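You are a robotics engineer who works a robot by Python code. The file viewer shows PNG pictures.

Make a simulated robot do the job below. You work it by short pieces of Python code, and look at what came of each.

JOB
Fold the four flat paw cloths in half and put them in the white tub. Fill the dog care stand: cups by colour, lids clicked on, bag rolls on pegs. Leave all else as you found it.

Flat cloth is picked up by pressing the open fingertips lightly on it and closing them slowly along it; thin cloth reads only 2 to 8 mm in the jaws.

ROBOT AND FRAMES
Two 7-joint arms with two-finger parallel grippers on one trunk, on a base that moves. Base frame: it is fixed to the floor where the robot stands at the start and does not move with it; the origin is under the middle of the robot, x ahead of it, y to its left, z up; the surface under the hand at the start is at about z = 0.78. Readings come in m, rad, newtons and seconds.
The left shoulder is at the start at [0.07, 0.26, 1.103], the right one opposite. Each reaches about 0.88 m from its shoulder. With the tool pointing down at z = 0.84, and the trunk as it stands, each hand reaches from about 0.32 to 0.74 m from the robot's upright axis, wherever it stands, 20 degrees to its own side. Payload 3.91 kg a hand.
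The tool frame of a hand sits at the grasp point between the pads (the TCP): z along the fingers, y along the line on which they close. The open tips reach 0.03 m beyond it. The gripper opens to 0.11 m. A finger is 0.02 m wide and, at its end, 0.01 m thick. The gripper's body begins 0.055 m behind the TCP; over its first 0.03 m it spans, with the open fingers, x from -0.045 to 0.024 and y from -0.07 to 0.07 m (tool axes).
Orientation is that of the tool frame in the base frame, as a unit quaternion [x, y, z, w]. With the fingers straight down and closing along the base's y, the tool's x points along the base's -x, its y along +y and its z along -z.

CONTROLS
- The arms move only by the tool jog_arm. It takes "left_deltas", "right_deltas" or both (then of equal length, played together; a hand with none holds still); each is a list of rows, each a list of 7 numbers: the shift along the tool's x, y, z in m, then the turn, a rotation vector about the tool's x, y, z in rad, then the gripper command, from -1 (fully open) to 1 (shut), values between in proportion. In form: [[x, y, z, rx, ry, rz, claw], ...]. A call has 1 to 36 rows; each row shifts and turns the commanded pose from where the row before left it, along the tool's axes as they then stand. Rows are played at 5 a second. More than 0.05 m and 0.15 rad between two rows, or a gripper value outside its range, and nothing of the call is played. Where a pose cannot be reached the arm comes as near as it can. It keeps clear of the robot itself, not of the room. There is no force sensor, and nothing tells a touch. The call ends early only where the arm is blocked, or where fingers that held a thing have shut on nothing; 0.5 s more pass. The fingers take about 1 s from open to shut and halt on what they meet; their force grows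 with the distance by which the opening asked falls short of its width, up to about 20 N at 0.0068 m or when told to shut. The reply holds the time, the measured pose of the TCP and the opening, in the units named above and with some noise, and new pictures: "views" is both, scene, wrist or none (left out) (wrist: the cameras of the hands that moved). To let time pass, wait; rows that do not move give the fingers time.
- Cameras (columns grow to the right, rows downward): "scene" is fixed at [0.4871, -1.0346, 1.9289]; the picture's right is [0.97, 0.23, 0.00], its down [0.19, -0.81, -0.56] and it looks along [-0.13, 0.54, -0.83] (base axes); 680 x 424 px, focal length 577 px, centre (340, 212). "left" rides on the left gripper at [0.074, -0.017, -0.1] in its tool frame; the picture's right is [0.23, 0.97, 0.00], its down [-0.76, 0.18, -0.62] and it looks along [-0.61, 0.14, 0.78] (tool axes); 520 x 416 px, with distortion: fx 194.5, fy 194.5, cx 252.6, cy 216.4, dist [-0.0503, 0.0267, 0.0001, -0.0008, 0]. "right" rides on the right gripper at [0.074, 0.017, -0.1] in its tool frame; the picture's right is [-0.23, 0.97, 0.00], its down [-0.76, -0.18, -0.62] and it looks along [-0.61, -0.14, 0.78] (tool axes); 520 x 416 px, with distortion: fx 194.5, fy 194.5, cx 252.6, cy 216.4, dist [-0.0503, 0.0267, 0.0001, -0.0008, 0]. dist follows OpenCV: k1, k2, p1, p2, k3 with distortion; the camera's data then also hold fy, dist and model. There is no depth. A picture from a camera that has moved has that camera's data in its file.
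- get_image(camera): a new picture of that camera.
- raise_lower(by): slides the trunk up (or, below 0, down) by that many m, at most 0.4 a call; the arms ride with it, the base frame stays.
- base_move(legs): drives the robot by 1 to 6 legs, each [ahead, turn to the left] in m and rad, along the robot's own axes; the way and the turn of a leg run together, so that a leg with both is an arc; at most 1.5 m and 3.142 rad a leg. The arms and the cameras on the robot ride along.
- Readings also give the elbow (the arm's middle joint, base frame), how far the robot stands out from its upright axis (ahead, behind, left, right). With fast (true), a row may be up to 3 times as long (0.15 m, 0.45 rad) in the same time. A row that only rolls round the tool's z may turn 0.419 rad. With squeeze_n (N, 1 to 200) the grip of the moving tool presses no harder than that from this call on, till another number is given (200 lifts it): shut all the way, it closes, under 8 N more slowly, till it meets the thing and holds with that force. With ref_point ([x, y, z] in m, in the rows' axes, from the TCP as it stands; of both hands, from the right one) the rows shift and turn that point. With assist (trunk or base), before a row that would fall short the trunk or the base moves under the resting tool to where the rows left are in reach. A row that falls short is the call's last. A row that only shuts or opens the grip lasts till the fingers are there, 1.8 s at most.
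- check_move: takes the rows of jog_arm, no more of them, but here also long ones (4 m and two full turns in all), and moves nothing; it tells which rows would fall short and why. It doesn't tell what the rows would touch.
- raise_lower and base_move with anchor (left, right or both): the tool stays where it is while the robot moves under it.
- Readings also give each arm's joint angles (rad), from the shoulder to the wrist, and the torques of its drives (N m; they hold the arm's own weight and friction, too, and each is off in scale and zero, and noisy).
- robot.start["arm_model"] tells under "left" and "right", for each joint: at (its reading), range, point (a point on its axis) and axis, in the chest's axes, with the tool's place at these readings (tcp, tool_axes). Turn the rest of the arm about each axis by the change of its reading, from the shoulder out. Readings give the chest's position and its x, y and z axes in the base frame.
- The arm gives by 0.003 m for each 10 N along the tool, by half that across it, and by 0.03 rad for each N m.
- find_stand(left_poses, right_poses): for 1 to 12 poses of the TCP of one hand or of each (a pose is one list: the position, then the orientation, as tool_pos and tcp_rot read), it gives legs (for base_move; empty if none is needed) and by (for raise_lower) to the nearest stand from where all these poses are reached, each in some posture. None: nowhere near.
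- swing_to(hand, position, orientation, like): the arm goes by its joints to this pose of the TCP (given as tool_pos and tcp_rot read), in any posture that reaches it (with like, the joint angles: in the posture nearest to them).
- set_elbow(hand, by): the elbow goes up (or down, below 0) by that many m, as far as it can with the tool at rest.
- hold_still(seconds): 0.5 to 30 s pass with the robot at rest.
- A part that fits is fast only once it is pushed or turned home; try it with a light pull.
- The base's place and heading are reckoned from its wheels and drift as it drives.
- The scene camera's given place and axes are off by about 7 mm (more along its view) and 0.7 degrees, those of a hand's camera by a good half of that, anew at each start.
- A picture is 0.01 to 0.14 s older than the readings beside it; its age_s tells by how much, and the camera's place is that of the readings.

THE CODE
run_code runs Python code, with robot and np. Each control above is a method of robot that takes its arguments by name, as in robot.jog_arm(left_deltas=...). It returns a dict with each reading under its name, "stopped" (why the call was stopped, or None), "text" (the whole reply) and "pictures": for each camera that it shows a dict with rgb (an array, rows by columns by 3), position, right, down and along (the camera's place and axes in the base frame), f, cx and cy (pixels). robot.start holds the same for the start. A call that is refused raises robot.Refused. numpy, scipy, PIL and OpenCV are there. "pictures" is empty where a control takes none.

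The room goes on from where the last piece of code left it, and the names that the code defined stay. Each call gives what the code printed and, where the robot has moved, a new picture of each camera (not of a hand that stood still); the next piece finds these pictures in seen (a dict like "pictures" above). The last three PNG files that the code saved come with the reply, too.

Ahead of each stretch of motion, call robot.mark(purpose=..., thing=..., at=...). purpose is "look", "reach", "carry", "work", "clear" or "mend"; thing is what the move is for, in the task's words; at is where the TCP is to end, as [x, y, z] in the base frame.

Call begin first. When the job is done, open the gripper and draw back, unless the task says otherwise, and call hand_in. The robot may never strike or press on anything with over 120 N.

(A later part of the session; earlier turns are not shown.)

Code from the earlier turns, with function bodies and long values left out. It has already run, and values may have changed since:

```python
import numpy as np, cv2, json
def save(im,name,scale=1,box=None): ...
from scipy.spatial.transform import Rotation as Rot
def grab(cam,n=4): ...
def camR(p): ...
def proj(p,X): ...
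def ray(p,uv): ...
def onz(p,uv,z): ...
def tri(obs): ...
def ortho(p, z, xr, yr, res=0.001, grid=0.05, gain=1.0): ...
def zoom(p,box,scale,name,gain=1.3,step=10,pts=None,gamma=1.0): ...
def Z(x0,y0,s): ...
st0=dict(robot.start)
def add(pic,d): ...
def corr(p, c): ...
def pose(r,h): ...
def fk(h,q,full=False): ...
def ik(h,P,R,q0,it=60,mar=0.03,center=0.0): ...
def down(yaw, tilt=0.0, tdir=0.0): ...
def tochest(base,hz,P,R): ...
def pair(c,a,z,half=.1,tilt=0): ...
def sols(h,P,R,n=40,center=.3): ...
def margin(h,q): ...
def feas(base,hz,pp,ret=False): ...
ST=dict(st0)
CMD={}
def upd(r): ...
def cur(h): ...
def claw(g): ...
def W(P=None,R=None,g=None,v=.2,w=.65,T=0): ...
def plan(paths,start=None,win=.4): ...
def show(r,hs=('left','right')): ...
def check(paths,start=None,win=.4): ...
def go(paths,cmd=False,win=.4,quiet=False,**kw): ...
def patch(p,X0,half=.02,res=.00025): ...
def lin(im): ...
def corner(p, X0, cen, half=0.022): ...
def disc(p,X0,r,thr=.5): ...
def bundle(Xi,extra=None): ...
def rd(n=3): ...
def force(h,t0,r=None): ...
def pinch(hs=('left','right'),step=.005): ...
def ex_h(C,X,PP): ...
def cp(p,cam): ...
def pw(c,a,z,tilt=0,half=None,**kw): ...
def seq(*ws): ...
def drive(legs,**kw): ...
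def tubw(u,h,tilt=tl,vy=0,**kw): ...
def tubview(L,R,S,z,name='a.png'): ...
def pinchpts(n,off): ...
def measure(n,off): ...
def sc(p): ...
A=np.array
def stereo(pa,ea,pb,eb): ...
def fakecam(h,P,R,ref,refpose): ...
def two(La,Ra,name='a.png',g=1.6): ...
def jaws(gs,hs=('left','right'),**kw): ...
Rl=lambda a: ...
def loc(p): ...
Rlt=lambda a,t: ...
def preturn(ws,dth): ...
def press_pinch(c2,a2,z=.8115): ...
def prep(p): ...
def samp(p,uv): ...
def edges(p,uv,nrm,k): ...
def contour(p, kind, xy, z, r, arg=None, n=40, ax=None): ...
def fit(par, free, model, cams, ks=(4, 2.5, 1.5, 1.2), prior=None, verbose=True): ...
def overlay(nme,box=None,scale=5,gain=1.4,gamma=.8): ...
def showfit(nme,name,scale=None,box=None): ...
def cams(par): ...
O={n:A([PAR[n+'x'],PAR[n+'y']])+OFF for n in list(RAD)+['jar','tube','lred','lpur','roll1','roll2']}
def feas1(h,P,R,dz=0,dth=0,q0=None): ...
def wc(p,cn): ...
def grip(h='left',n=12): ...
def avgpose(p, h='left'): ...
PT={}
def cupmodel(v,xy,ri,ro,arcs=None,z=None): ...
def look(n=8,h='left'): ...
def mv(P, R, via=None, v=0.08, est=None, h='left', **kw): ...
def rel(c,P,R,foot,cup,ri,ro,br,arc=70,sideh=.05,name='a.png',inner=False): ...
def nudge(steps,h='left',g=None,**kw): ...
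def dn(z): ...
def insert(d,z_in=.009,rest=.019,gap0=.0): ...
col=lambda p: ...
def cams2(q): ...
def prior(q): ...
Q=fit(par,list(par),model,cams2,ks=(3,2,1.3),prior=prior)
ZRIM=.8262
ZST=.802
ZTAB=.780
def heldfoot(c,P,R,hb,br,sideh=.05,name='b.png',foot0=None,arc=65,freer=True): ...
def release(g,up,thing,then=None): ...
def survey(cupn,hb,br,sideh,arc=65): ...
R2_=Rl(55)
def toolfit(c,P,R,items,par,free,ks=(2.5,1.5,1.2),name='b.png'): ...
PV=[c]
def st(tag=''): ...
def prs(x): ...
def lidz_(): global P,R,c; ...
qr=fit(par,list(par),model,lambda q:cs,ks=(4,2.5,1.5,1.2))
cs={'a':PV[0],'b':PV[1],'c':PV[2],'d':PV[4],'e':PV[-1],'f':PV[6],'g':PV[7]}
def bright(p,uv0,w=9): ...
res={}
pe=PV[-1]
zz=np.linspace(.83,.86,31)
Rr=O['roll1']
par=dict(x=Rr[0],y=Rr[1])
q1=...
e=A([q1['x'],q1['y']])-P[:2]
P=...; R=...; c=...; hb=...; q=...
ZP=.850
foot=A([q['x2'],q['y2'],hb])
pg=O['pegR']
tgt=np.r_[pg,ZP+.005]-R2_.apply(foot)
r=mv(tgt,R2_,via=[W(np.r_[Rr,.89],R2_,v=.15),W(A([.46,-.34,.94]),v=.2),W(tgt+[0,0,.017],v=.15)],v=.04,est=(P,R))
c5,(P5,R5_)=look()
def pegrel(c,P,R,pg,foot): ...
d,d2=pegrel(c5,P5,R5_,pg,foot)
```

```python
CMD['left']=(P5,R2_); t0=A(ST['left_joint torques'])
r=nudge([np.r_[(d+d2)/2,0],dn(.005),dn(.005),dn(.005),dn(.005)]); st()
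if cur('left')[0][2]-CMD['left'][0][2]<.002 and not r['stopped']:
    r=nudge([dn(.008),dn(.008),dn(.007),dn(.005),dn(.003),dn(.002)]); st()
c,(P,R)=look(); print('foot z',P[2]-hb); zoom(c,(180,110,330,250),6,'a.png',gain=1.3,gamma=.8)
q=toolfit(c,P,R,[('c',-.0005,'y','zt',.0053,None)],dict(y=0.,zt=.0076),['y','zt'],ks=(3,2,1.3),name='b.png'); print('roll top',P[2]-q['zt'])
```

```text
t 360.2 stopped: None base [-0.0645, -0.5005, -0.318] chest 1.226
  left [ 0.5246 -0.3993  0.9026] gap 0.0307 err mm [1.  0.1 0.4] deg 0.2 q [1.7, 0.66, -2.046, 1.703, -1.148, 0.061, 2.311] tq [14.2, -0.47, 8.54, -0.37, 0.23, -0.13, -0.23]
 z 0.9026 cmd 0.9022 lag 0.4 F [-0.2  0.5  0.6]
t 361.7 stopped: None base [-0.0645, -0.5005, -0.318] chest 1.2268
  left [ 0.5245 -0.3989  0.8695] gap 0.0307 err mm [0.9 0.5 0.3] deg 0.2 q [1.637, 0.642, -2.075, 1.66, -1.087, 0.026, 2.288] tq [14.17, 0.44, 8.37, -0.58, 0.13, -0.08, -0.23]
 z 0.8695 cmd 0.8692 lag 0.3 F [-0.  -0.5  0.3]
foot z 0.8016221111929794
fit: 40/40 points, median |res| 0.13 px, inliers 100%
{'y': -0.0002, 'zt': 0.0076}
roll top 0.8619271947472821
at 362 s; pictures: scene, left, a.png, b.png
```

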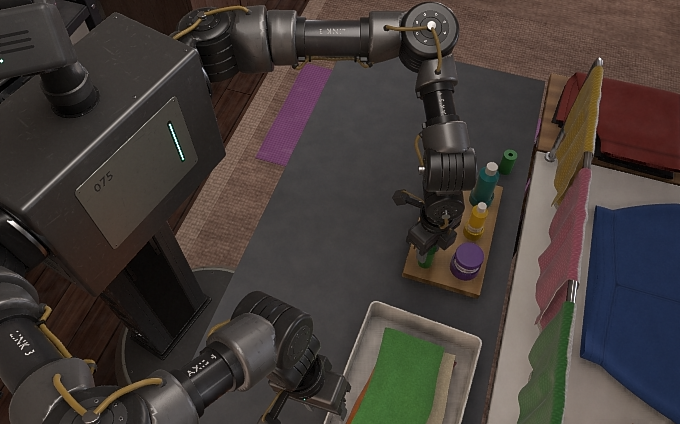

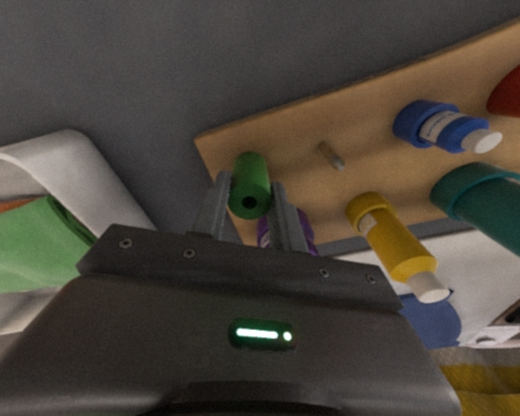

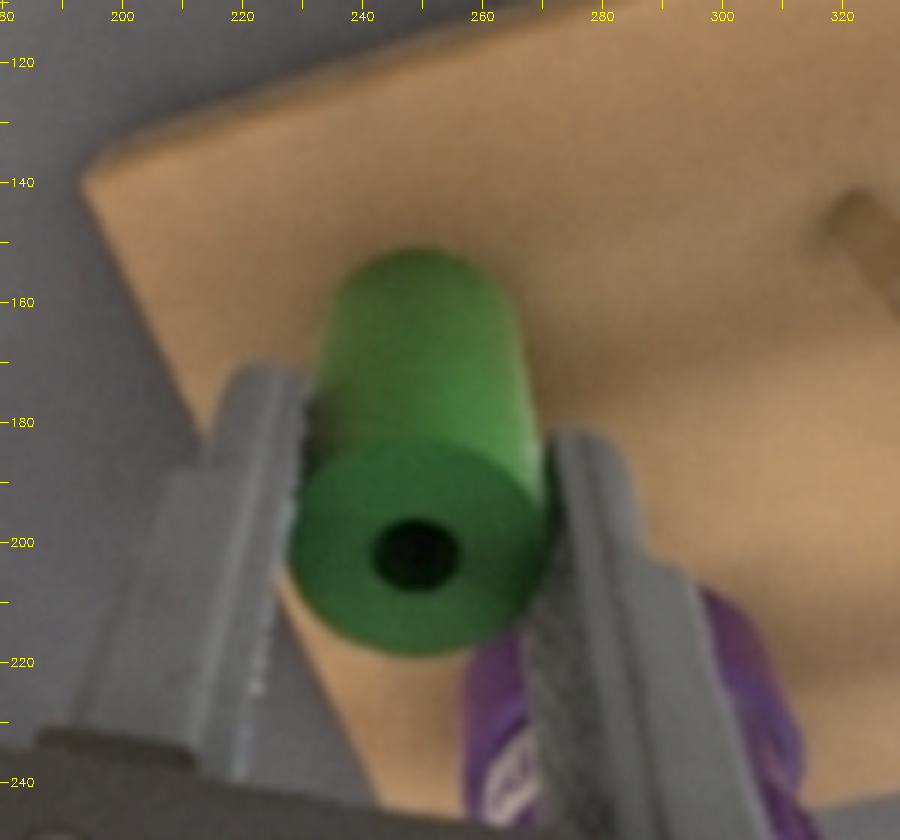

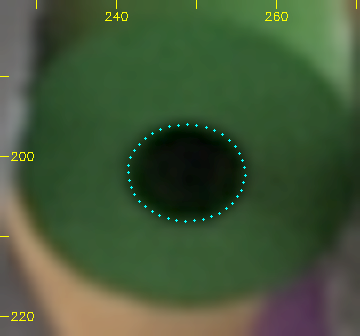

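```python
cs={'v':PV[-1],'w':PV[6]}
par=dict(x=O['roll2'][0]+.002,y=O['roll2'][1]-.002)
def model(q):
    m=[]
    for n in cs:
        xy=A([q['x'],q['y']]); m+=[(n,'c',xy,.8403,.0159,None),(n,'c',xy,.8403,.0053,None),(n,'s',xy,(.785,.835),.0159,None),(n,'c',xy,ZTAB,.0159,[(-60,60)])]
    return m
qr=fit(par,list(par),model,lambda q:cs,ks=(4,2.5,1.5,1.2)); showfit('v','a.png'); print(qr); O['roll2']=A([qr['x'],qr['y']])
print('post base',tri([(PV[-1],A([403,255])),(PV[6],A([387,237]))]))
s=grab('scene',6)
try:
    sc=cp(s,'scene'); print(tri([(PV[-1],A([403,255])),(sc,A([549,157]))]))
except Exception as e: print(e)
zoom(s,(480,40,680,240),5,'b.png',gain=1.2,gamma=.85,step=20)
R2p=O['roll2']
for deg in (90,70,55,30,0):
    print(deg,end=' '); check({'left':[W(P+[0,0,.06],R2_),W(A([.52,-.15,.96]),v=.25),W(np.r_[R2p,.93],Rl(deg),v=.25),W(np.r_[R2p,.848],Rl(deg))]})
```

```text
fit: 221/226 points, median |res| 0.28 px, inliers 90%
{'x': np.float64(0.6777318765637395), 'y': np.float64(-0.08056967660365807)}
post base (array([ 0.77527508, -0.02110463,  0.79562056]), [array([ 0.1, -0.1]), array([-0.1,  0. ])])
(array([ 0.77895575, -0.01903285,  0.79406871]), [array([0.7, 0.3]), array([-0.1,  0.4])])
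90 16 rows: every row is in reach
70 15 rows: every row is in reach
55 15 rows: every row is in reach
30 15 rows: every row is in reach
0 18 rows: every row is in reach
at 362 s; pictures: scene, a.png, b.png
```

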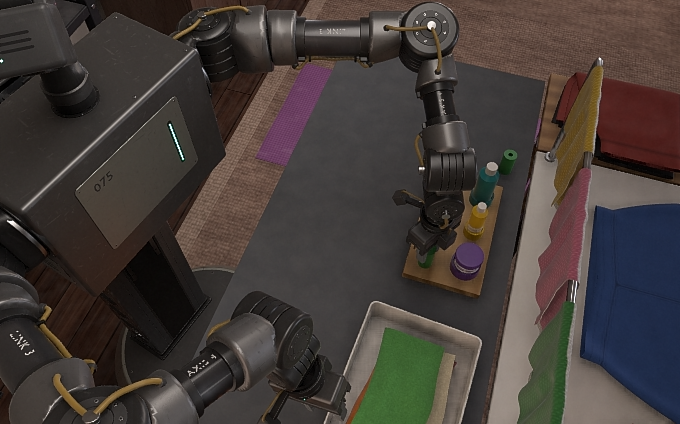

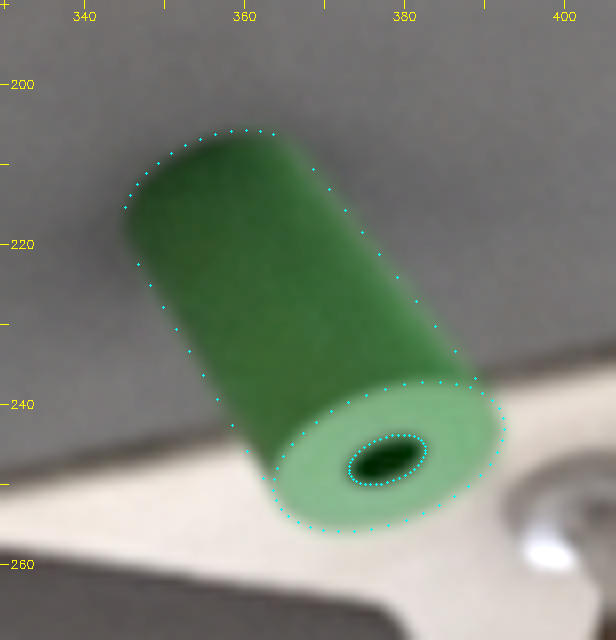

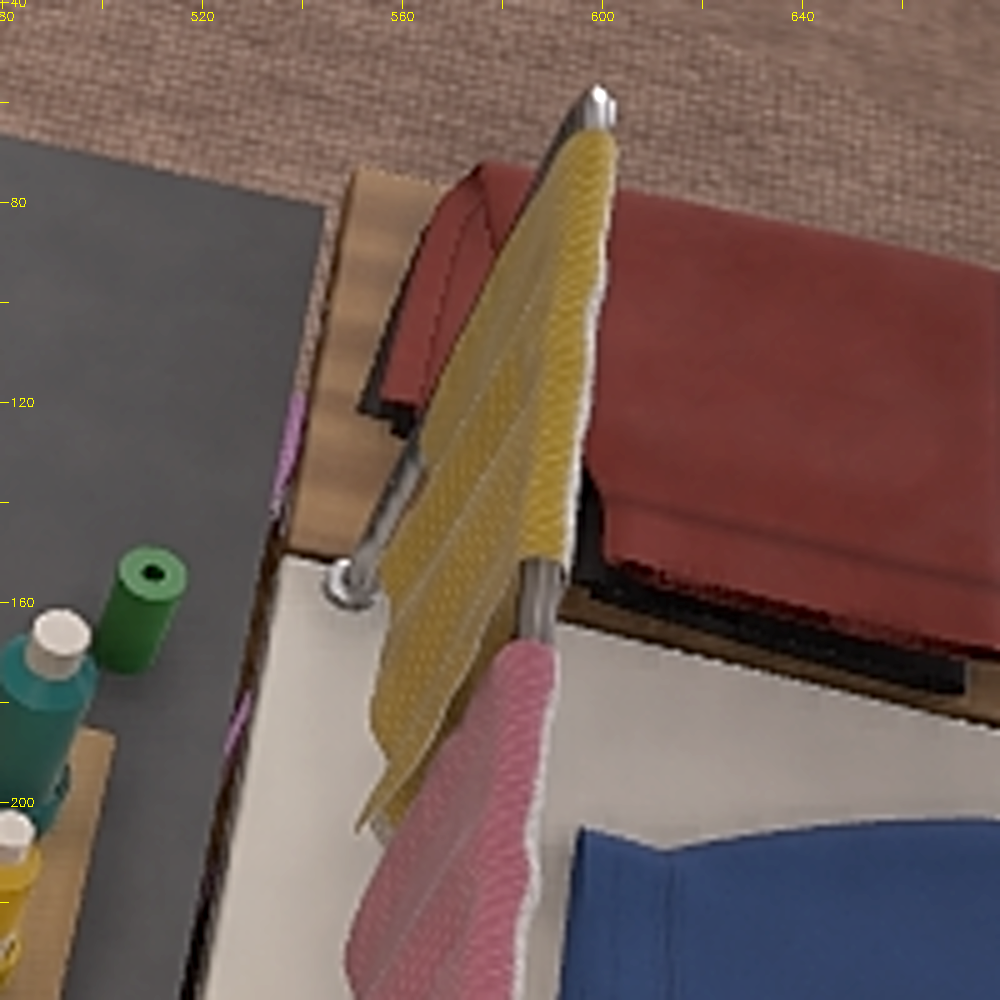

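```python
q0=A(ST['left_joint angles'])
for deg in (85,70,55):
    for z in (.93,.89,.848):
        m,qq_=feas1('left',np.r_[R2p,z],Rl(deg),q0=q0); print(deg,z,round(m,3),qq_.round(2))
print([j['range'] for j in robot.start['arm_model']['left']['joints']] if 'joints' in robot.start['arm_model']['left'] else robot.start['arm_model']['left'])
# where the towels hang: lower edges seen by hand and scene cameras
print(onz(sc,A([[599,60]]),1.1),onz(sc,A([[599,60]]),1.15), onz(sc,A([[555,180],[552,205]]),.85))
```

```text
85 0.93 -0.025 [ 1.58  0.67 -2.54  0.37 -1.1   0.9   1.73]
85 0.89 -0.024 [ 1.48  0.65 -2.54  0.33 -0.98  0.92  1.81]
85 0.848 -0.047 [ 1.38  0.64 -2.54  0.29 -0.85  0.93  1.91]
70 0.93 -0.025 [ 1.58  0.67 -2.54  0.37 -1.1   0.9   1.47]
70 0.89 -0.024 [ 1.48  0.65 -2.54  0.33 -0.98  0.92  1.55]
70 0.848 -0.047 [ 1.38  0.64 -2.54  0.29 -0.85  0.93  1.65]
55 0.93 -0.025 [ 1.58  0.67 -2.54  0.37 -1.1   0.9   1.2 ]
55 0.89 -0.024 [ 1.48  0.65 -2.54  0.33 -0.98  0.92  1.29]
55 0.848 -0.047 [ 1.38  0.64 -2.54  0.29 -0.85  0.93  1.38]
{'at': [2.01952, -0.33249, -2.07869, 0.85259, -1.35752, 0.74491, 2.72655], 'range': [[-1.15192, 2.96706], [-0.40143, 2.56563], [-2.56563, 2.56563], [0.03491, 2.51327], [-1.46608, 1.46608], [-2.00713, 2.00713], [-3.00197, 3.00197]], 'point': [[0.0698, 0.1881, -0.006], [0.0698, 0.2605, -0.006], [0.1665, 0.2234, 0.0406], [0.3906, 0.1113, 0.1319], [0.5335, -0.0736, 0.1174], [0.5817, -0.0525, 0.0605], [0.5818, -0.0526, 0.0055]], 'axis': [[0.0, -1.0, 0.0003], [-0.434, 0.0002, 0.9009], [-0.8515, 0.3264, -0.4103], [0.5223, 0.4594, -0.7184], [-0.6714, -0.2979, -0.6786], [-0.4033, 0.9151, -0.0027], [-0.0019, 0.0021, 1.0]], 'slides': [False, False, False, False, False, False, False], 'tcp': [0.582, -0.0529, -0.1295], 'tool_axes': [[-1.0, -0.0001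, -0.0019], [-0.0001, 1.0, -0.0021], [0.0019, -0.0021, -1.0]]}
[[ 0.78791434 -0.00660894  1.1       ]] [[ 0.76925938 -0.0690739   1.15      ]] [[ 0.78087518 -0.13390858  0.85      ]
 [ 0.77693444 -0.20672011  0.85      ]]
at 362 s; pictures: none, as the robot has not moved
```

```python
def Rt(deg,t): return Rl(deg)*Rot.from_euler('y',-np.radians(t))
for t in (10,15,20):
    Rx=Rt(88,t); print(t,Rx.apply([0,0,1]).round(2))
    for z in (.93,.848):
        m,qq_=feas1('left',np.r_[R2p,z],Rx,q0=q0); print('  roll',z,round(m,3),qq_.round(2))
    for deg in (88,65,55):
        m,qq_=feas1('left',np.r_[O['pegL'],.87],Rt(deg,t),q0=q0); print('  peg',deg,round(m,3),qq_.round(2))
```

```text
10 [ 0.17 -0.01 -0.98]
  roll 0.93 0.372 [ 1.66  0.94 -2.09  0.81 -1.09  0.33  1.82]
  roll 0.848 0.517 [ 1.44  0.88 -2.03  0.68 -0.95  0.35  1.82]
  peg 88 0.227 [ 1.57  0.88 -1.95  1.83 -1.12 -0.24  2.77]
  peg 65 0.437 [ 1.6   0.91 -2.    1.83 -1.03 -0.19  2.33]
  peg 55 0.457 [ 1.6   0.92 -2.    1.82 -1.01 -0.16  2.14]
15 [ 0.26 -0.01 -0.97]
  roll 0.93 0.434 [ 1.65  1.04 -2.    0.97 -1.03  0.19  1.87]
  roll 0.848 0.589 [ 1.42  0.98 -1.94  0.86 -0.88  0.2   1.87]
  peg 88 0.206 [ 1.54  0.9  -1.91  1.89 -1.12 -0.36  2.8 ]
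  peg 65 0.481 [ 1.56  0.96 -1.96  1.88 -0.99 -0.29  2.31]
  peg 55 0.512 [ 1.56  0.98 -1.95  1.87 -0.95 -0.24  2.11]
20 [ 0.34 -0.01 -0.94]
  roll 0.93 0.503 [ 1.63  1.11 -1.94  1.1  -0.96  0.08  1.9 ]
  roll 0.848 0.674 [ 1.4   1.06 -1.89  0.99 -0.79  0.1   1.9 ]
  peg 88 0.192 [ 1.5   0.93 -1.87  1.94 -1.12 -0.49  2.81]
  peg 65 0.538 [ 1.52  1.01 -1.92  1.94 -0.93 -0.39  2.28]
  peg 55 0.583 [ 1.51  1.04 -1.91  1.92 -0.88 -0.32  2.06]
at 362 s; pictures: none, as the robot has not moved
```

```python
RT=Rt(88,10); off=A([-.003,0,0])
release(.052,.04,'bag roll')
robot.mark(purpose='reach',thing='second bag roll',at=[float(R2p[0]-.003),float(R2p[1]),.846])
r=go({'left':[W(A([.52,-.34,.94]),R2_,v=.2),W(A([.535,-.14,.945]),Rt(75,6),v=.25),W(A([.61,-.08,.93]),RT,v=.22),W(np.r_[R2p,.90]+off,v=.15),W(np.r_[R2p,.882]+off,v=.08)]})
c,(P,R)=look()
par=dict(x=R2p[0],y=R2p[1])
q1=fit(par,list(par),lambda q:[('v','c',A([q['x'],q['y']]),.8403,.0159,None),('v','c',A([q['x'],q['y']]),.8403,.0053,None),('v','c',A([q['x'],q['y']]),ZTAB,.0159,[(-60,60)])],lambda q:{'v':c},ks=(4,3,2,1.3)); showfit('v','a.png'); print(q1,P)
```

```text
t 367.7 stopped: None base [-0.0645, -0.5005, -0.318] chest 1.2244
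  left [ 0.6742 -0.0808  0.8803] gap 0.0524 err mm [-0.5 -0.2 -1.7] deg 0.3 q [1.58, 0.925, -2.201, 0.836, -0.901, 0.372, 1.939] tq [13.27, 0.56, 5.84, -2.55, 0.62, -0.25, -0.2]
Traceback (most recent call last):
  File "code132", line 5, in <module>
    c,(P,R)=look()
            ~~~~^^
  File "code77", line 7, in look
    p=grab(h,n); prep(p); return cp(p,h),avgpose(p,h)
                                         ~~~~~~~^^^^^
  File "code76", line 7, in avgpose
    Rt=A([[.23,.97,0],[-.76,.18,-.62],[-.61,.14,.78]]) if False else RT[h]
                                                                     ~~^^^
TypeError: Single rotation is not subscriptable.
at 368 s; pictures: scene, left
```

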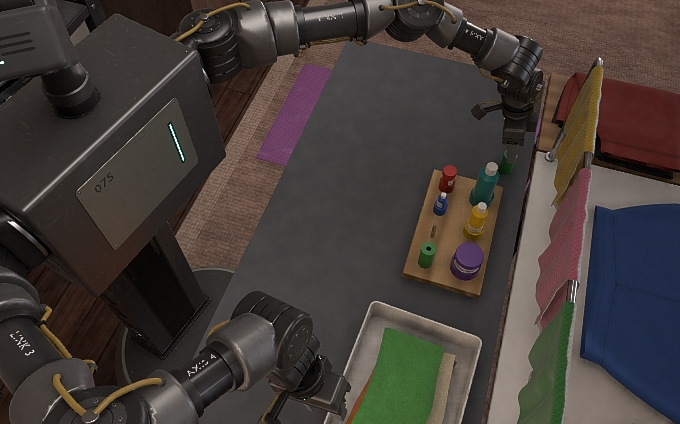

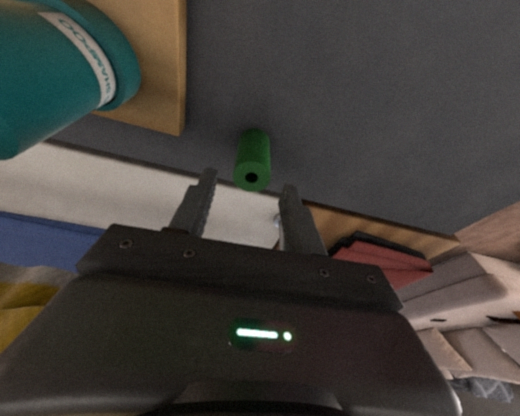

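```python
RLEAN=RT
RT={}; P_,R_0=pose(st0,'left'); RT['left']=camR(st0['pictures']['left'])@R_0.as_matrix()
print((R_0.inv().apply(st0['pictures']['left']['position']-P_)-PT['left']).round(6))
c,(P,R)=look(); print(P,cur('left')[0],np.degrees((R.inv()*cur('left')[1]).magnitude()))
par=dict(x=R2p[0],y=R2p[1])
q1=fit(par,list(par),lambda q:[('v','c',A([q['x'],q['y']]),.8403,.0159,None),('v','c',A([q['x'],q['y']]),.8403,.0053,None),('v','c',A([q['x'],q['y']]),ZTAB,.0159,[(-60,60)])],lambda q:{'v':c},ks=(4,3,2,1.3)); showfit('v','a.png'); print(q1,P,c['position'])
```

```text
[0. 0. 0.]
[ 0.67412783 -0.08077102  0.88034764] [ 0.6742 -0.0808  0.8803] 0.061020385020125675
fit: 90/93 points, median |res| 0.07 px, inliers 96%
{'x': np.float64(0.6783237156064329), 'y': np.float64(-0.0804671530016343)} [ 0.67412783 -0.08077102  0.88034764] [ 0.57745494 -0.09315714  0.97393331]
at 368 s; pictures: a.png
```

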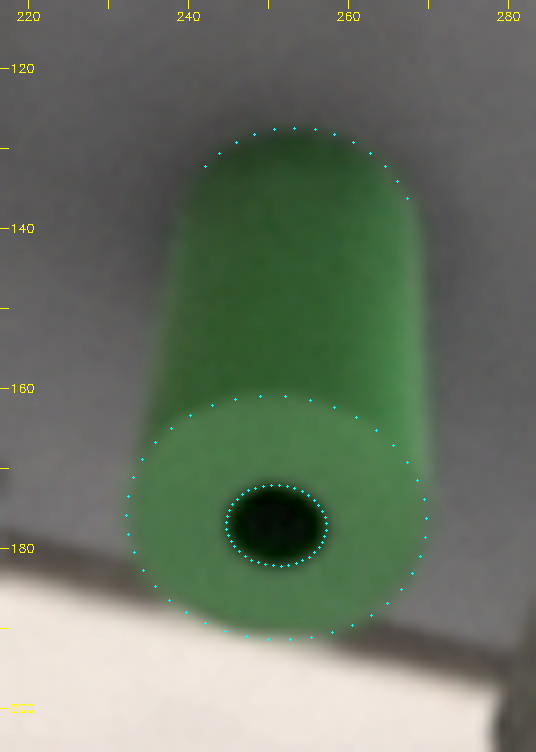

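```python
R2p=A([q1['x'],q1['y']])
r=mv(np.r_[R2p,.846]+off,RLEAN,v=.07,est=(P,R))
def rollfit(c,P,R,top,foot,name='b.png'):
    # top and foot: estimates in the tool; heights kept, xy fitted
    T=P+R.apply(top); F=P+R.apply(foot); par=dict(x=T[0],y=T[1],x2=F[0],y2=F[1])
    q=fit(par,list(par),lambda q:[('v','c',A([q['x'],q['y']]),T[2],.0053,None),('v','c',A([q['x'],q['y']]),T[2],.0159,[(-65,65),(115,245)]),('v','c',A([q['x2'],q['y2']]),F[2],.0159,[(-70,70)])],lambda q:{'v':c},ks=(3,2,1.3)); showfit('v',name)
    T=A([q['x'],q['y'],T[2]]); F=A([q['x2'],q['y2'],F[2]]); print('top',T.round(4),'foot',F.round(4),'lean mm',((T-F)[:2]*1000).round(2))
    return R.inv().apply(T-P),R.inv().apply(F-P)
if not r['stopped']:
    r=grip(n=10)
    c,(P,R)=look()
    top,foot=rollfit(c,P,R,R.inv().apply(np.r_[R2p,.8403]-P),R.inv().apply(np.r_[R2p,ZTAB]-P)); print(top,foot)
```

```text
t 369.1 stopped: None base [-0.0645, -0.5005, -0.318] chest 1.2244
  left [ 0.675  -0.08    0.8463] gap 0.0524 err mm [-0.3  0.5  0.3] deg 0.3 q [1.48, 0.883, -2.183, 0.749, -0.841, 0.401, 1.944] tq [13.33, 2.37, 5.09, -2.83, 0.6, -0.18, -0.15]
t 370.5 stopped: None base [-0.0645, -0.5005, -0.316] chest 1.2244
  left [ 0.6747 -0.0801  0.8469] gap 0.0313 err mm [-0.6  0.4  0.9] deg 0.2 q [1.478, 0.885, -2.182, 0.744, -0.841, 0.408, 1.937] tq [12.73, 2.12, 5.1, -3.43, 0.85, -0.24, -0.26]
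fit: 83/83 points, median |res| 0.09 px, inliers 100%
top [ 0.6785 -0.0808  0.8403] foot [ 0.6787 -0.081   0.78  ] lean mm [-0.22  0.22]
[-0.00259563 -0.0004259   0.00722561] [ 0.00769293 -0.00037481  0.06664221]
at 371 s; pictures: scene, left, b.png
```

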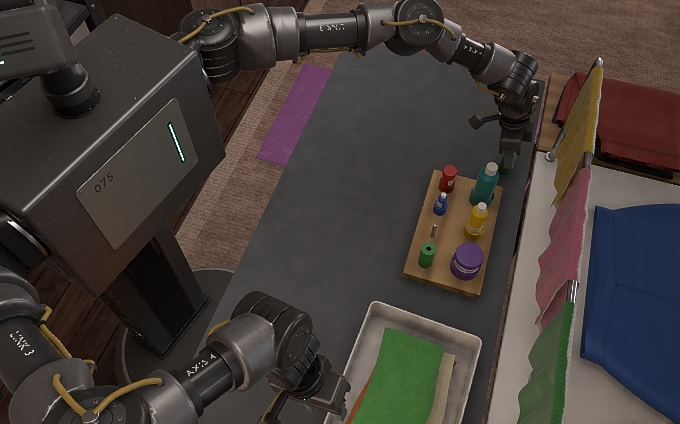

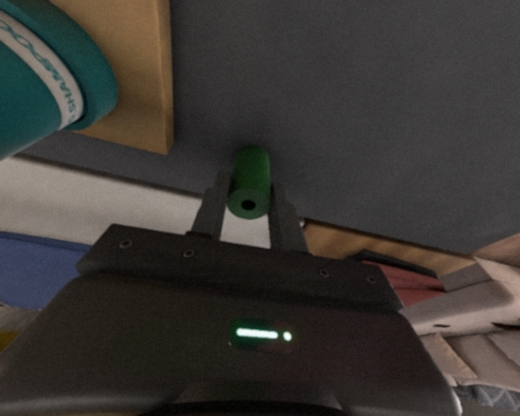

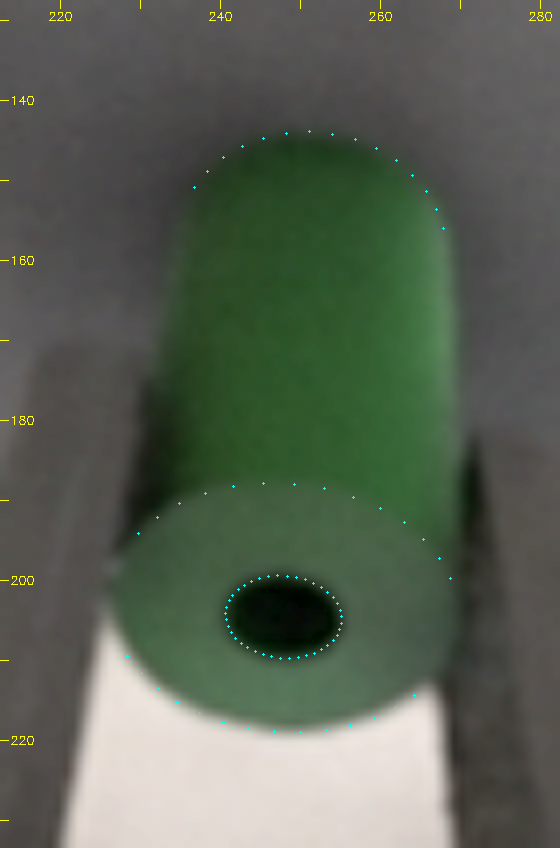

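```python
pg=O['pegL']; RP=Rt(55,10)
robot.mark(purpose='carry',thing='second bag roll',at=[float(pg[0]),float(pg[1]),.869])
tgt=np.r_[pg,ZP+.005]-RP.apply(foot)
via=[W(A([P[0]-.004,P[1],.885]),RLEAN,v=.15),W(A([.60,-.08,.945]),v=.2),W(A([.52,-.135,.958]),Rt(72,10),v=.22),W(A([.515,-.28,.958]),RP,v=.22),W(tgt+[0,0,.018],v=.15)]
r=check({'left':via+[W(tgt,RP,v=.04)]})
if 'every row' in r['text']:
    r=mv(tgt,RP,via=via,v=.04,est=(P,R))
    c5,(P5,R5_)=look()
    top,foot=rollfit(c5,P5,R5_,top,foot)
    par=dict(x=pg[0],y=pg[1])
    qq=fit(par,list(par),lambda q:[('v','s',A([q['x'],q['y']]),(.804,.814),.0044,None),('v','c',A([q['x'],q['y']]),ZST,.0044,[(-75,75)])],lambda q:{'v':c5},ks=(2.5,1.5,1.2)); showfit('v','a.png',box=(220,110,280,175))
    f=P5+R5_.apply(foot); d=A([qq['x'],qq['y']])-f[:2]; d2=pg-f[:2]; print(qq,f,d*1000,d2*1000)
```

```text
16 rows: every row is in reach
t 374.1 stopped: None base [-0.0645, -0.5005, -0.318] chest 1.2261
  left [ 0.5269 -0.3277  0.9228] gap 0.0313 err mm [ 0.7 -0.2  0.8] deg 0.3 q [1.773, 0.934, -2.086, 1.887, -1.045, -0.077, 2.201] tq [12.01, -2.04, 9.15, -0.46, 0.61, -0.23, -0.17]
fit: 79/83 points, median |res| 0.15 px, inliers 97%
top [ 0.5292 -0.3303  0.9162] foot [ 0.5294 -0.3304  0.8559] lean mm [-0.15  0.12]
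fit: 36/36 points, median |res| 0.08 px, inliers 100%
{'x': np.float64(0.5294777655262596), 'y': np.float64(-0.33019730505811207)} [ 0.52937705 -0.33042588  0.85588303] [0.10071991 0.22857499] [-0.07248518  0.31738745]
at 374 s; pictures: scene, left, b.png, a.png
```

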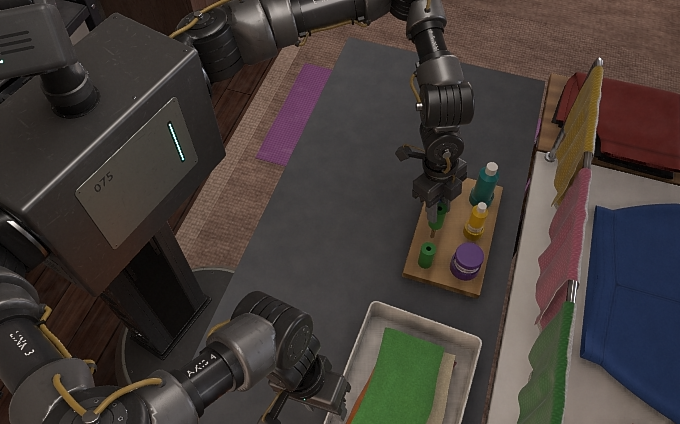

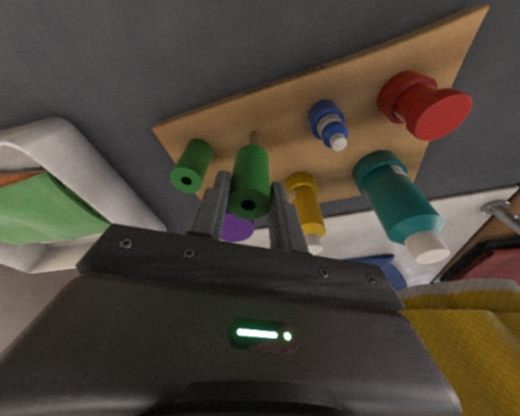

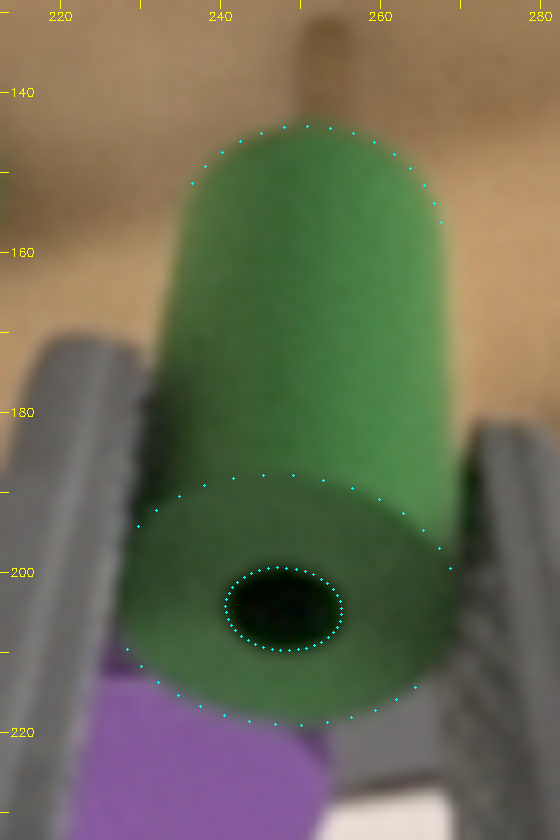

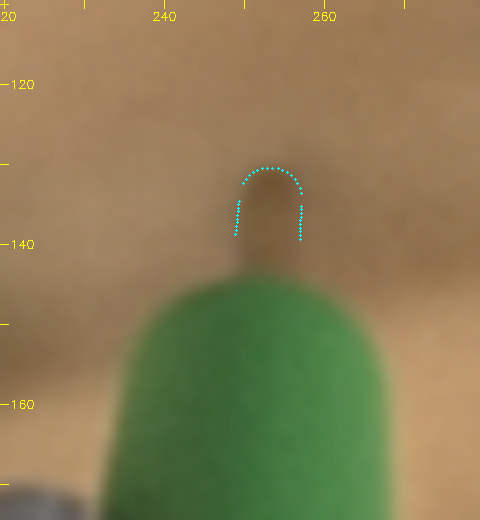

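```python
CMD['left']=(P5,RP); t0=A(ST['left_joint torques'])
r=nudge([np.r_[(d+d2)/2,0],dn(.005),dn(.005),dn(.005),dn(.006)]); st()
if cur('left')[0][2]-CMD['left'][0][2]<.002 and not r['stopped']:
    r=nudge([dn(.008),dn(.008),dn(.007),dn(.005),dn(.003),dn(.0025)]); st()
c,(P,R)=look(); top2,foot2=rollfit(c,P,R,top,foot); print((top2-top)*1000)
```

```text
t 375.6 stopped: None base [-0.0645, -0.5005, -0.318] chest 1.2261
  left [ 0.5271 -0.3264  0.9013] gap 0.0313 err mm [ 0.7  1.1 -0.6] deg 0.4 q [1.721, 0.927, -2.089, 1.862, -1.007, -0.106, 2.178] tq [12.37, -1.04, 9.21, -0.26, 0.54, -0.1, -0.25]
 z 0.9013 cmd 0.9019 lag -0.6 F [ 1.3 -0.7 -2. ]
t 377.1 stopped: None base [-0.0645, -0.5005, -0.318] chest 1.2262
  left [ 0.5266 -0.3264  0.8689] gap 0.0313 err mm [0.2 1.1 0.5] deg 0.3 q [1.641, 0.913, -2.091, 1.819, -0.948, -0.147, 2.145] tq [11.66, -1.23, 8.65, -0.12, 0.51, -0.06, -0.19]
 z 0.8689 cmd 0.8684 lag 0.5 F [ 1.3 -0.5 -0.3]
fit: 80/83 points, median |res| 0.12 px, inliers 99%
top [ 0.5291 -0.329   0.8623] foot [ 0.5291 -0.3289  0.802 ] lean mm [ 0.01 -0.11]
[-0.08964194 -0.04894352  0.01534905]
at 377 s; pictures: scene, left, b.png
```

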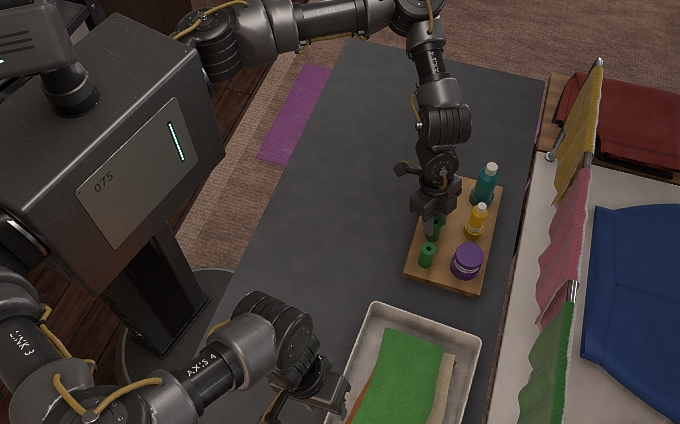

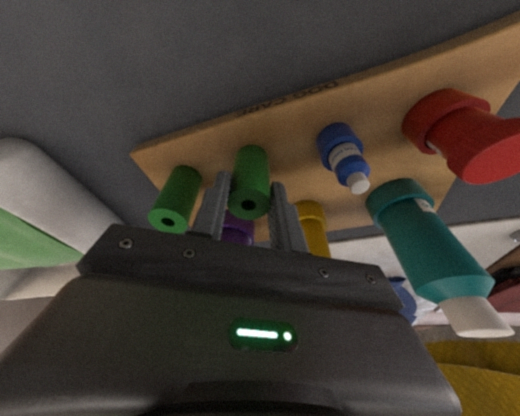

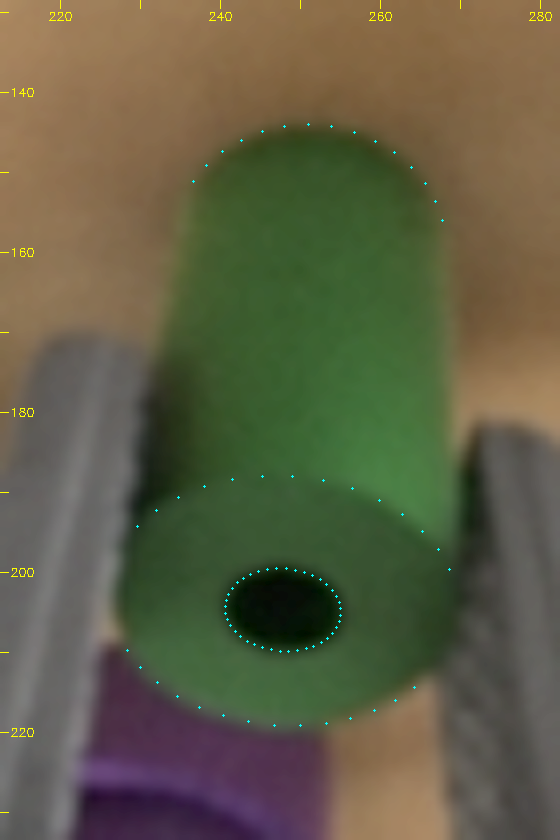

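```python
release(.052,.045,'second bag roll')
Pr,Rr_=cur('right')
robot.mark(purpose='clear',thing='dog care stand',at=[.43,-.28,1.0])
pth={'left':[W(A([.50,-.315,.96]),RP,v=.18),W(A([.43,-.28,1.0]),g=.09,v=.15)],'right':[W(Pr+[-.04,0,.035],Rr_,g=.09,v=.07)]}
r=check(pth)
if 'every row' in r['text']: r=go(pth)
c,(P,R)=look(); zoom(c,(130,90,400,270),5,'a.png',gain=1.25,gamma=.8,step=20)
s=grab('scene',12); zoom(s,(380,140,530,310),6,'b.png',gain=1.25,gamma=.85,step=20)
cr=grab('right',6); zoom(cr,(0,0,520,300),2.5,'c.png',gain=1.2,gamma=.85,step=20)
```

```text
Traceback (most recent call last):
  File "code138", line 5, in <module>
    r=check(pth)
  File "code10", line 42, in check
    rows,_=plan(paths,start,win); r=robot.check_move(**{h+'_deltas':v[:36] for h,v in rows.items()})
           ~~~~^^^^^^^^^^^^^^^^^
  File "code10", line 22, in plan
    a,b,w=K[h][i],K[h][i+1],paths[h][i]
                  ~~~~^^^^^
IndexError: list index out of range
at 379 s; pictures: scene, left
```

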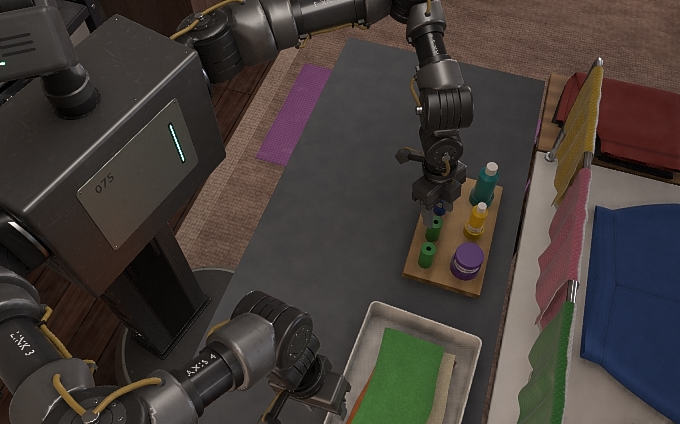

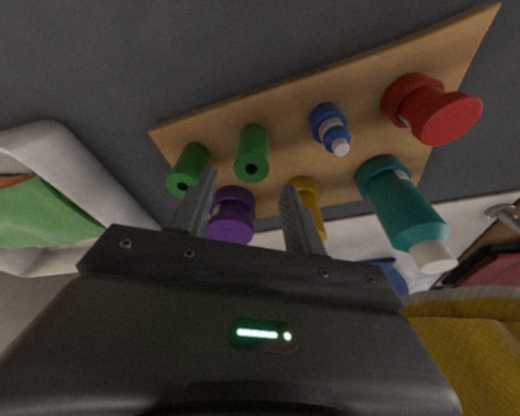

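```python
c,(P,R)=look(12); zoom(c,(150,60,500,290),3.6,'a.png',gain=1.3,gamma=.8,step=20)
par=dict(cx=.6094,cy=-.392,x=.611,y=-.392,xm=.6105,ym=-.392)
def model(q):
    cxy=A([q['cx'],q['cy']]); xy=A([q['x'],q['y']]); m=A([q['xm'],q['ym']])
    return [('v','c',cxy,ZST,Q['cpurro'],[(-50,50)]),('v','c',cxy,ZRIM,Q['cpurro'],[(-60,60)]),('v','c',xy,.8598,.0294,[(-100,100)])]
qq=fit(par,['cx','cy','x','y'],model,lambda q:{'v':c},ks=(2.5,1.5,1.2)); showfit('v','b.png'); print(qq)
par=dict(x=.541,y=-.1855,z=.866)
qq=fit(par,list(par),lambda q:[('v','c',A([q['x'],q['y']]),q['z'],.016,None)],lambda q:{'v':c},ks=(3,2,1.2)); showfit('v','c.png'); print(qq)
```

```text
fit: 40/46 points, median |res| 0.17 px, inliers 90%
{'cx': np.float64(0.6095380859325177), 'cy': np.float64(-0.392591340665542), 'x': np.float64(0.6114162936341037), 'y': np.float64(-0.39289213911972287), 'xm': 0.6105, 'ym': -0.392}
fit: 39/40 points, median |res| 0.14 px, inliers 92%
{'x': np.float64(0.5409262330022485), 'y': np.float64(-0.18453502800681104), 'z': np.float64(0.8667638461621989)}
at 379 s; pictures: a.png, b.png, c.png
```

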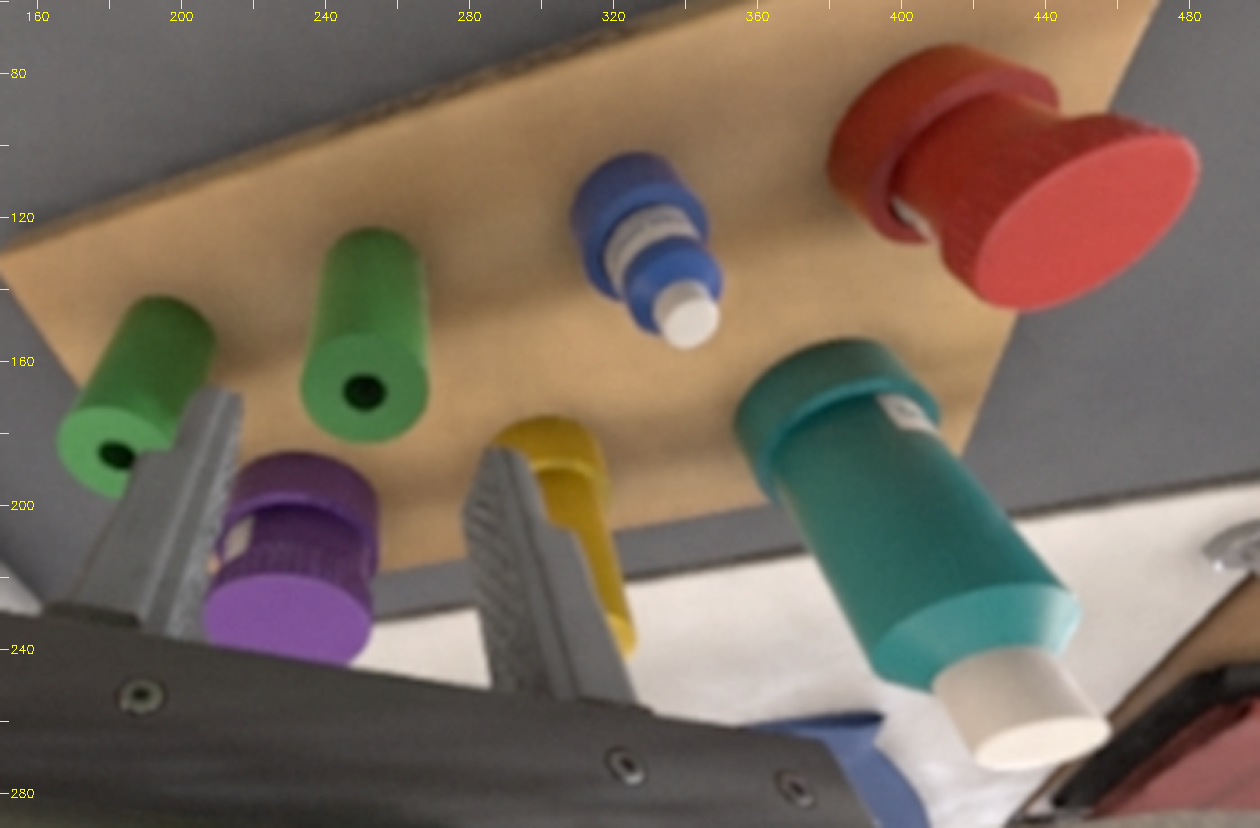

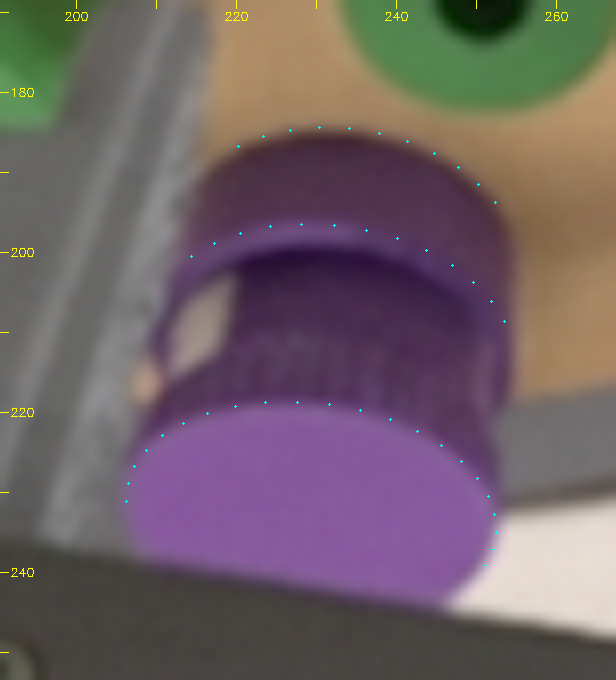

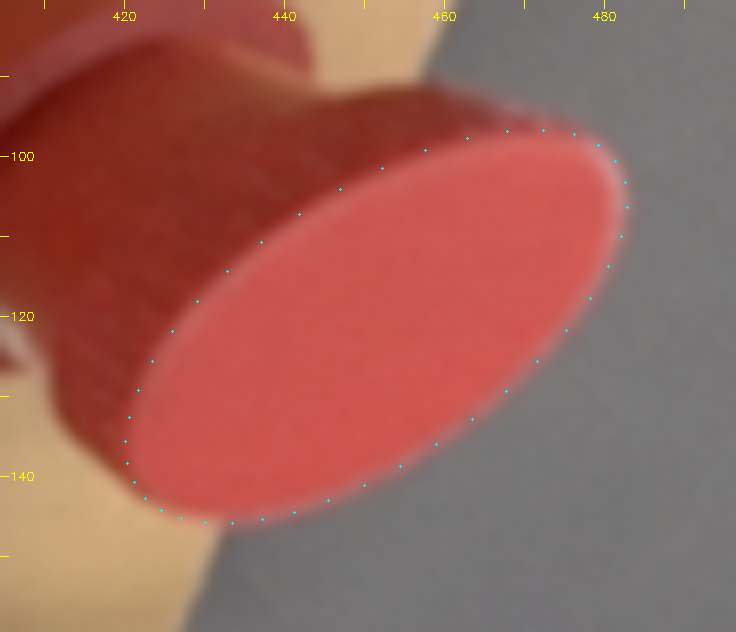

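```python
Pr,Rr_=cur('right')
robot.mark(purpose='clear',thing='dog care stand',at=[.43,-.28,1.0])
pth={'left':[W(A([.50,-.315,.96]),RP,v=.18),W(A([.43,-.28,1.0]),g=.09,v=.15)],'right':[W(Pr+[-.013,0,.014],Rr_,v=.1),W(Pr+[-.04,0,.035],Rr_,g=.09,v=.1)]}
r=check(pth)
if 'every row' in r['text']: r=go(pth)
c,(P,R)=look(); zoom(c,(60,90,400,280),4,'a.png',gain=1.25,gamma=.8,step=20)
s=grab('scene',12); zoom(s,(330,140,540,424),4,'b.png',gain=1.25,gamma=.85,step=20)
cr=grab('right',6); zoom(cr,(0,0,520,300),2.5,'c.png',gain=1.2,gamma=.85,step=20)
```

```text
7 rows: every row is in reach
t 381.9 stopped: None base [-0.0645, -0.5005, -0.318] chest 1.2278
  left [ 0.4296 -0.28    0.9994] gap 0.0899 err mm [-0.4  0.  -0.6] deg 0.4 q [2.007, 1.187, -2.04, 2.332, -1.274, -0.047, 2.402] tq [8.72, -5.84, 8.31, -0.75, 0.28, -0.08, -0.25]
  right [ 0.3572 -0.793   1.0135] gap 0.0905 err mm [-0.4  0.   0.3] deg 0.1 q [1.96, 0.309, -1.948, 2.068, -1.187, -0.054, 1.552] tq [17.17, -0.68, 7.06, -2.75, 0.25, -0.43, -0.07]
at 382 s; pictures: scene, right, left, a.png, b.png, c.png
```

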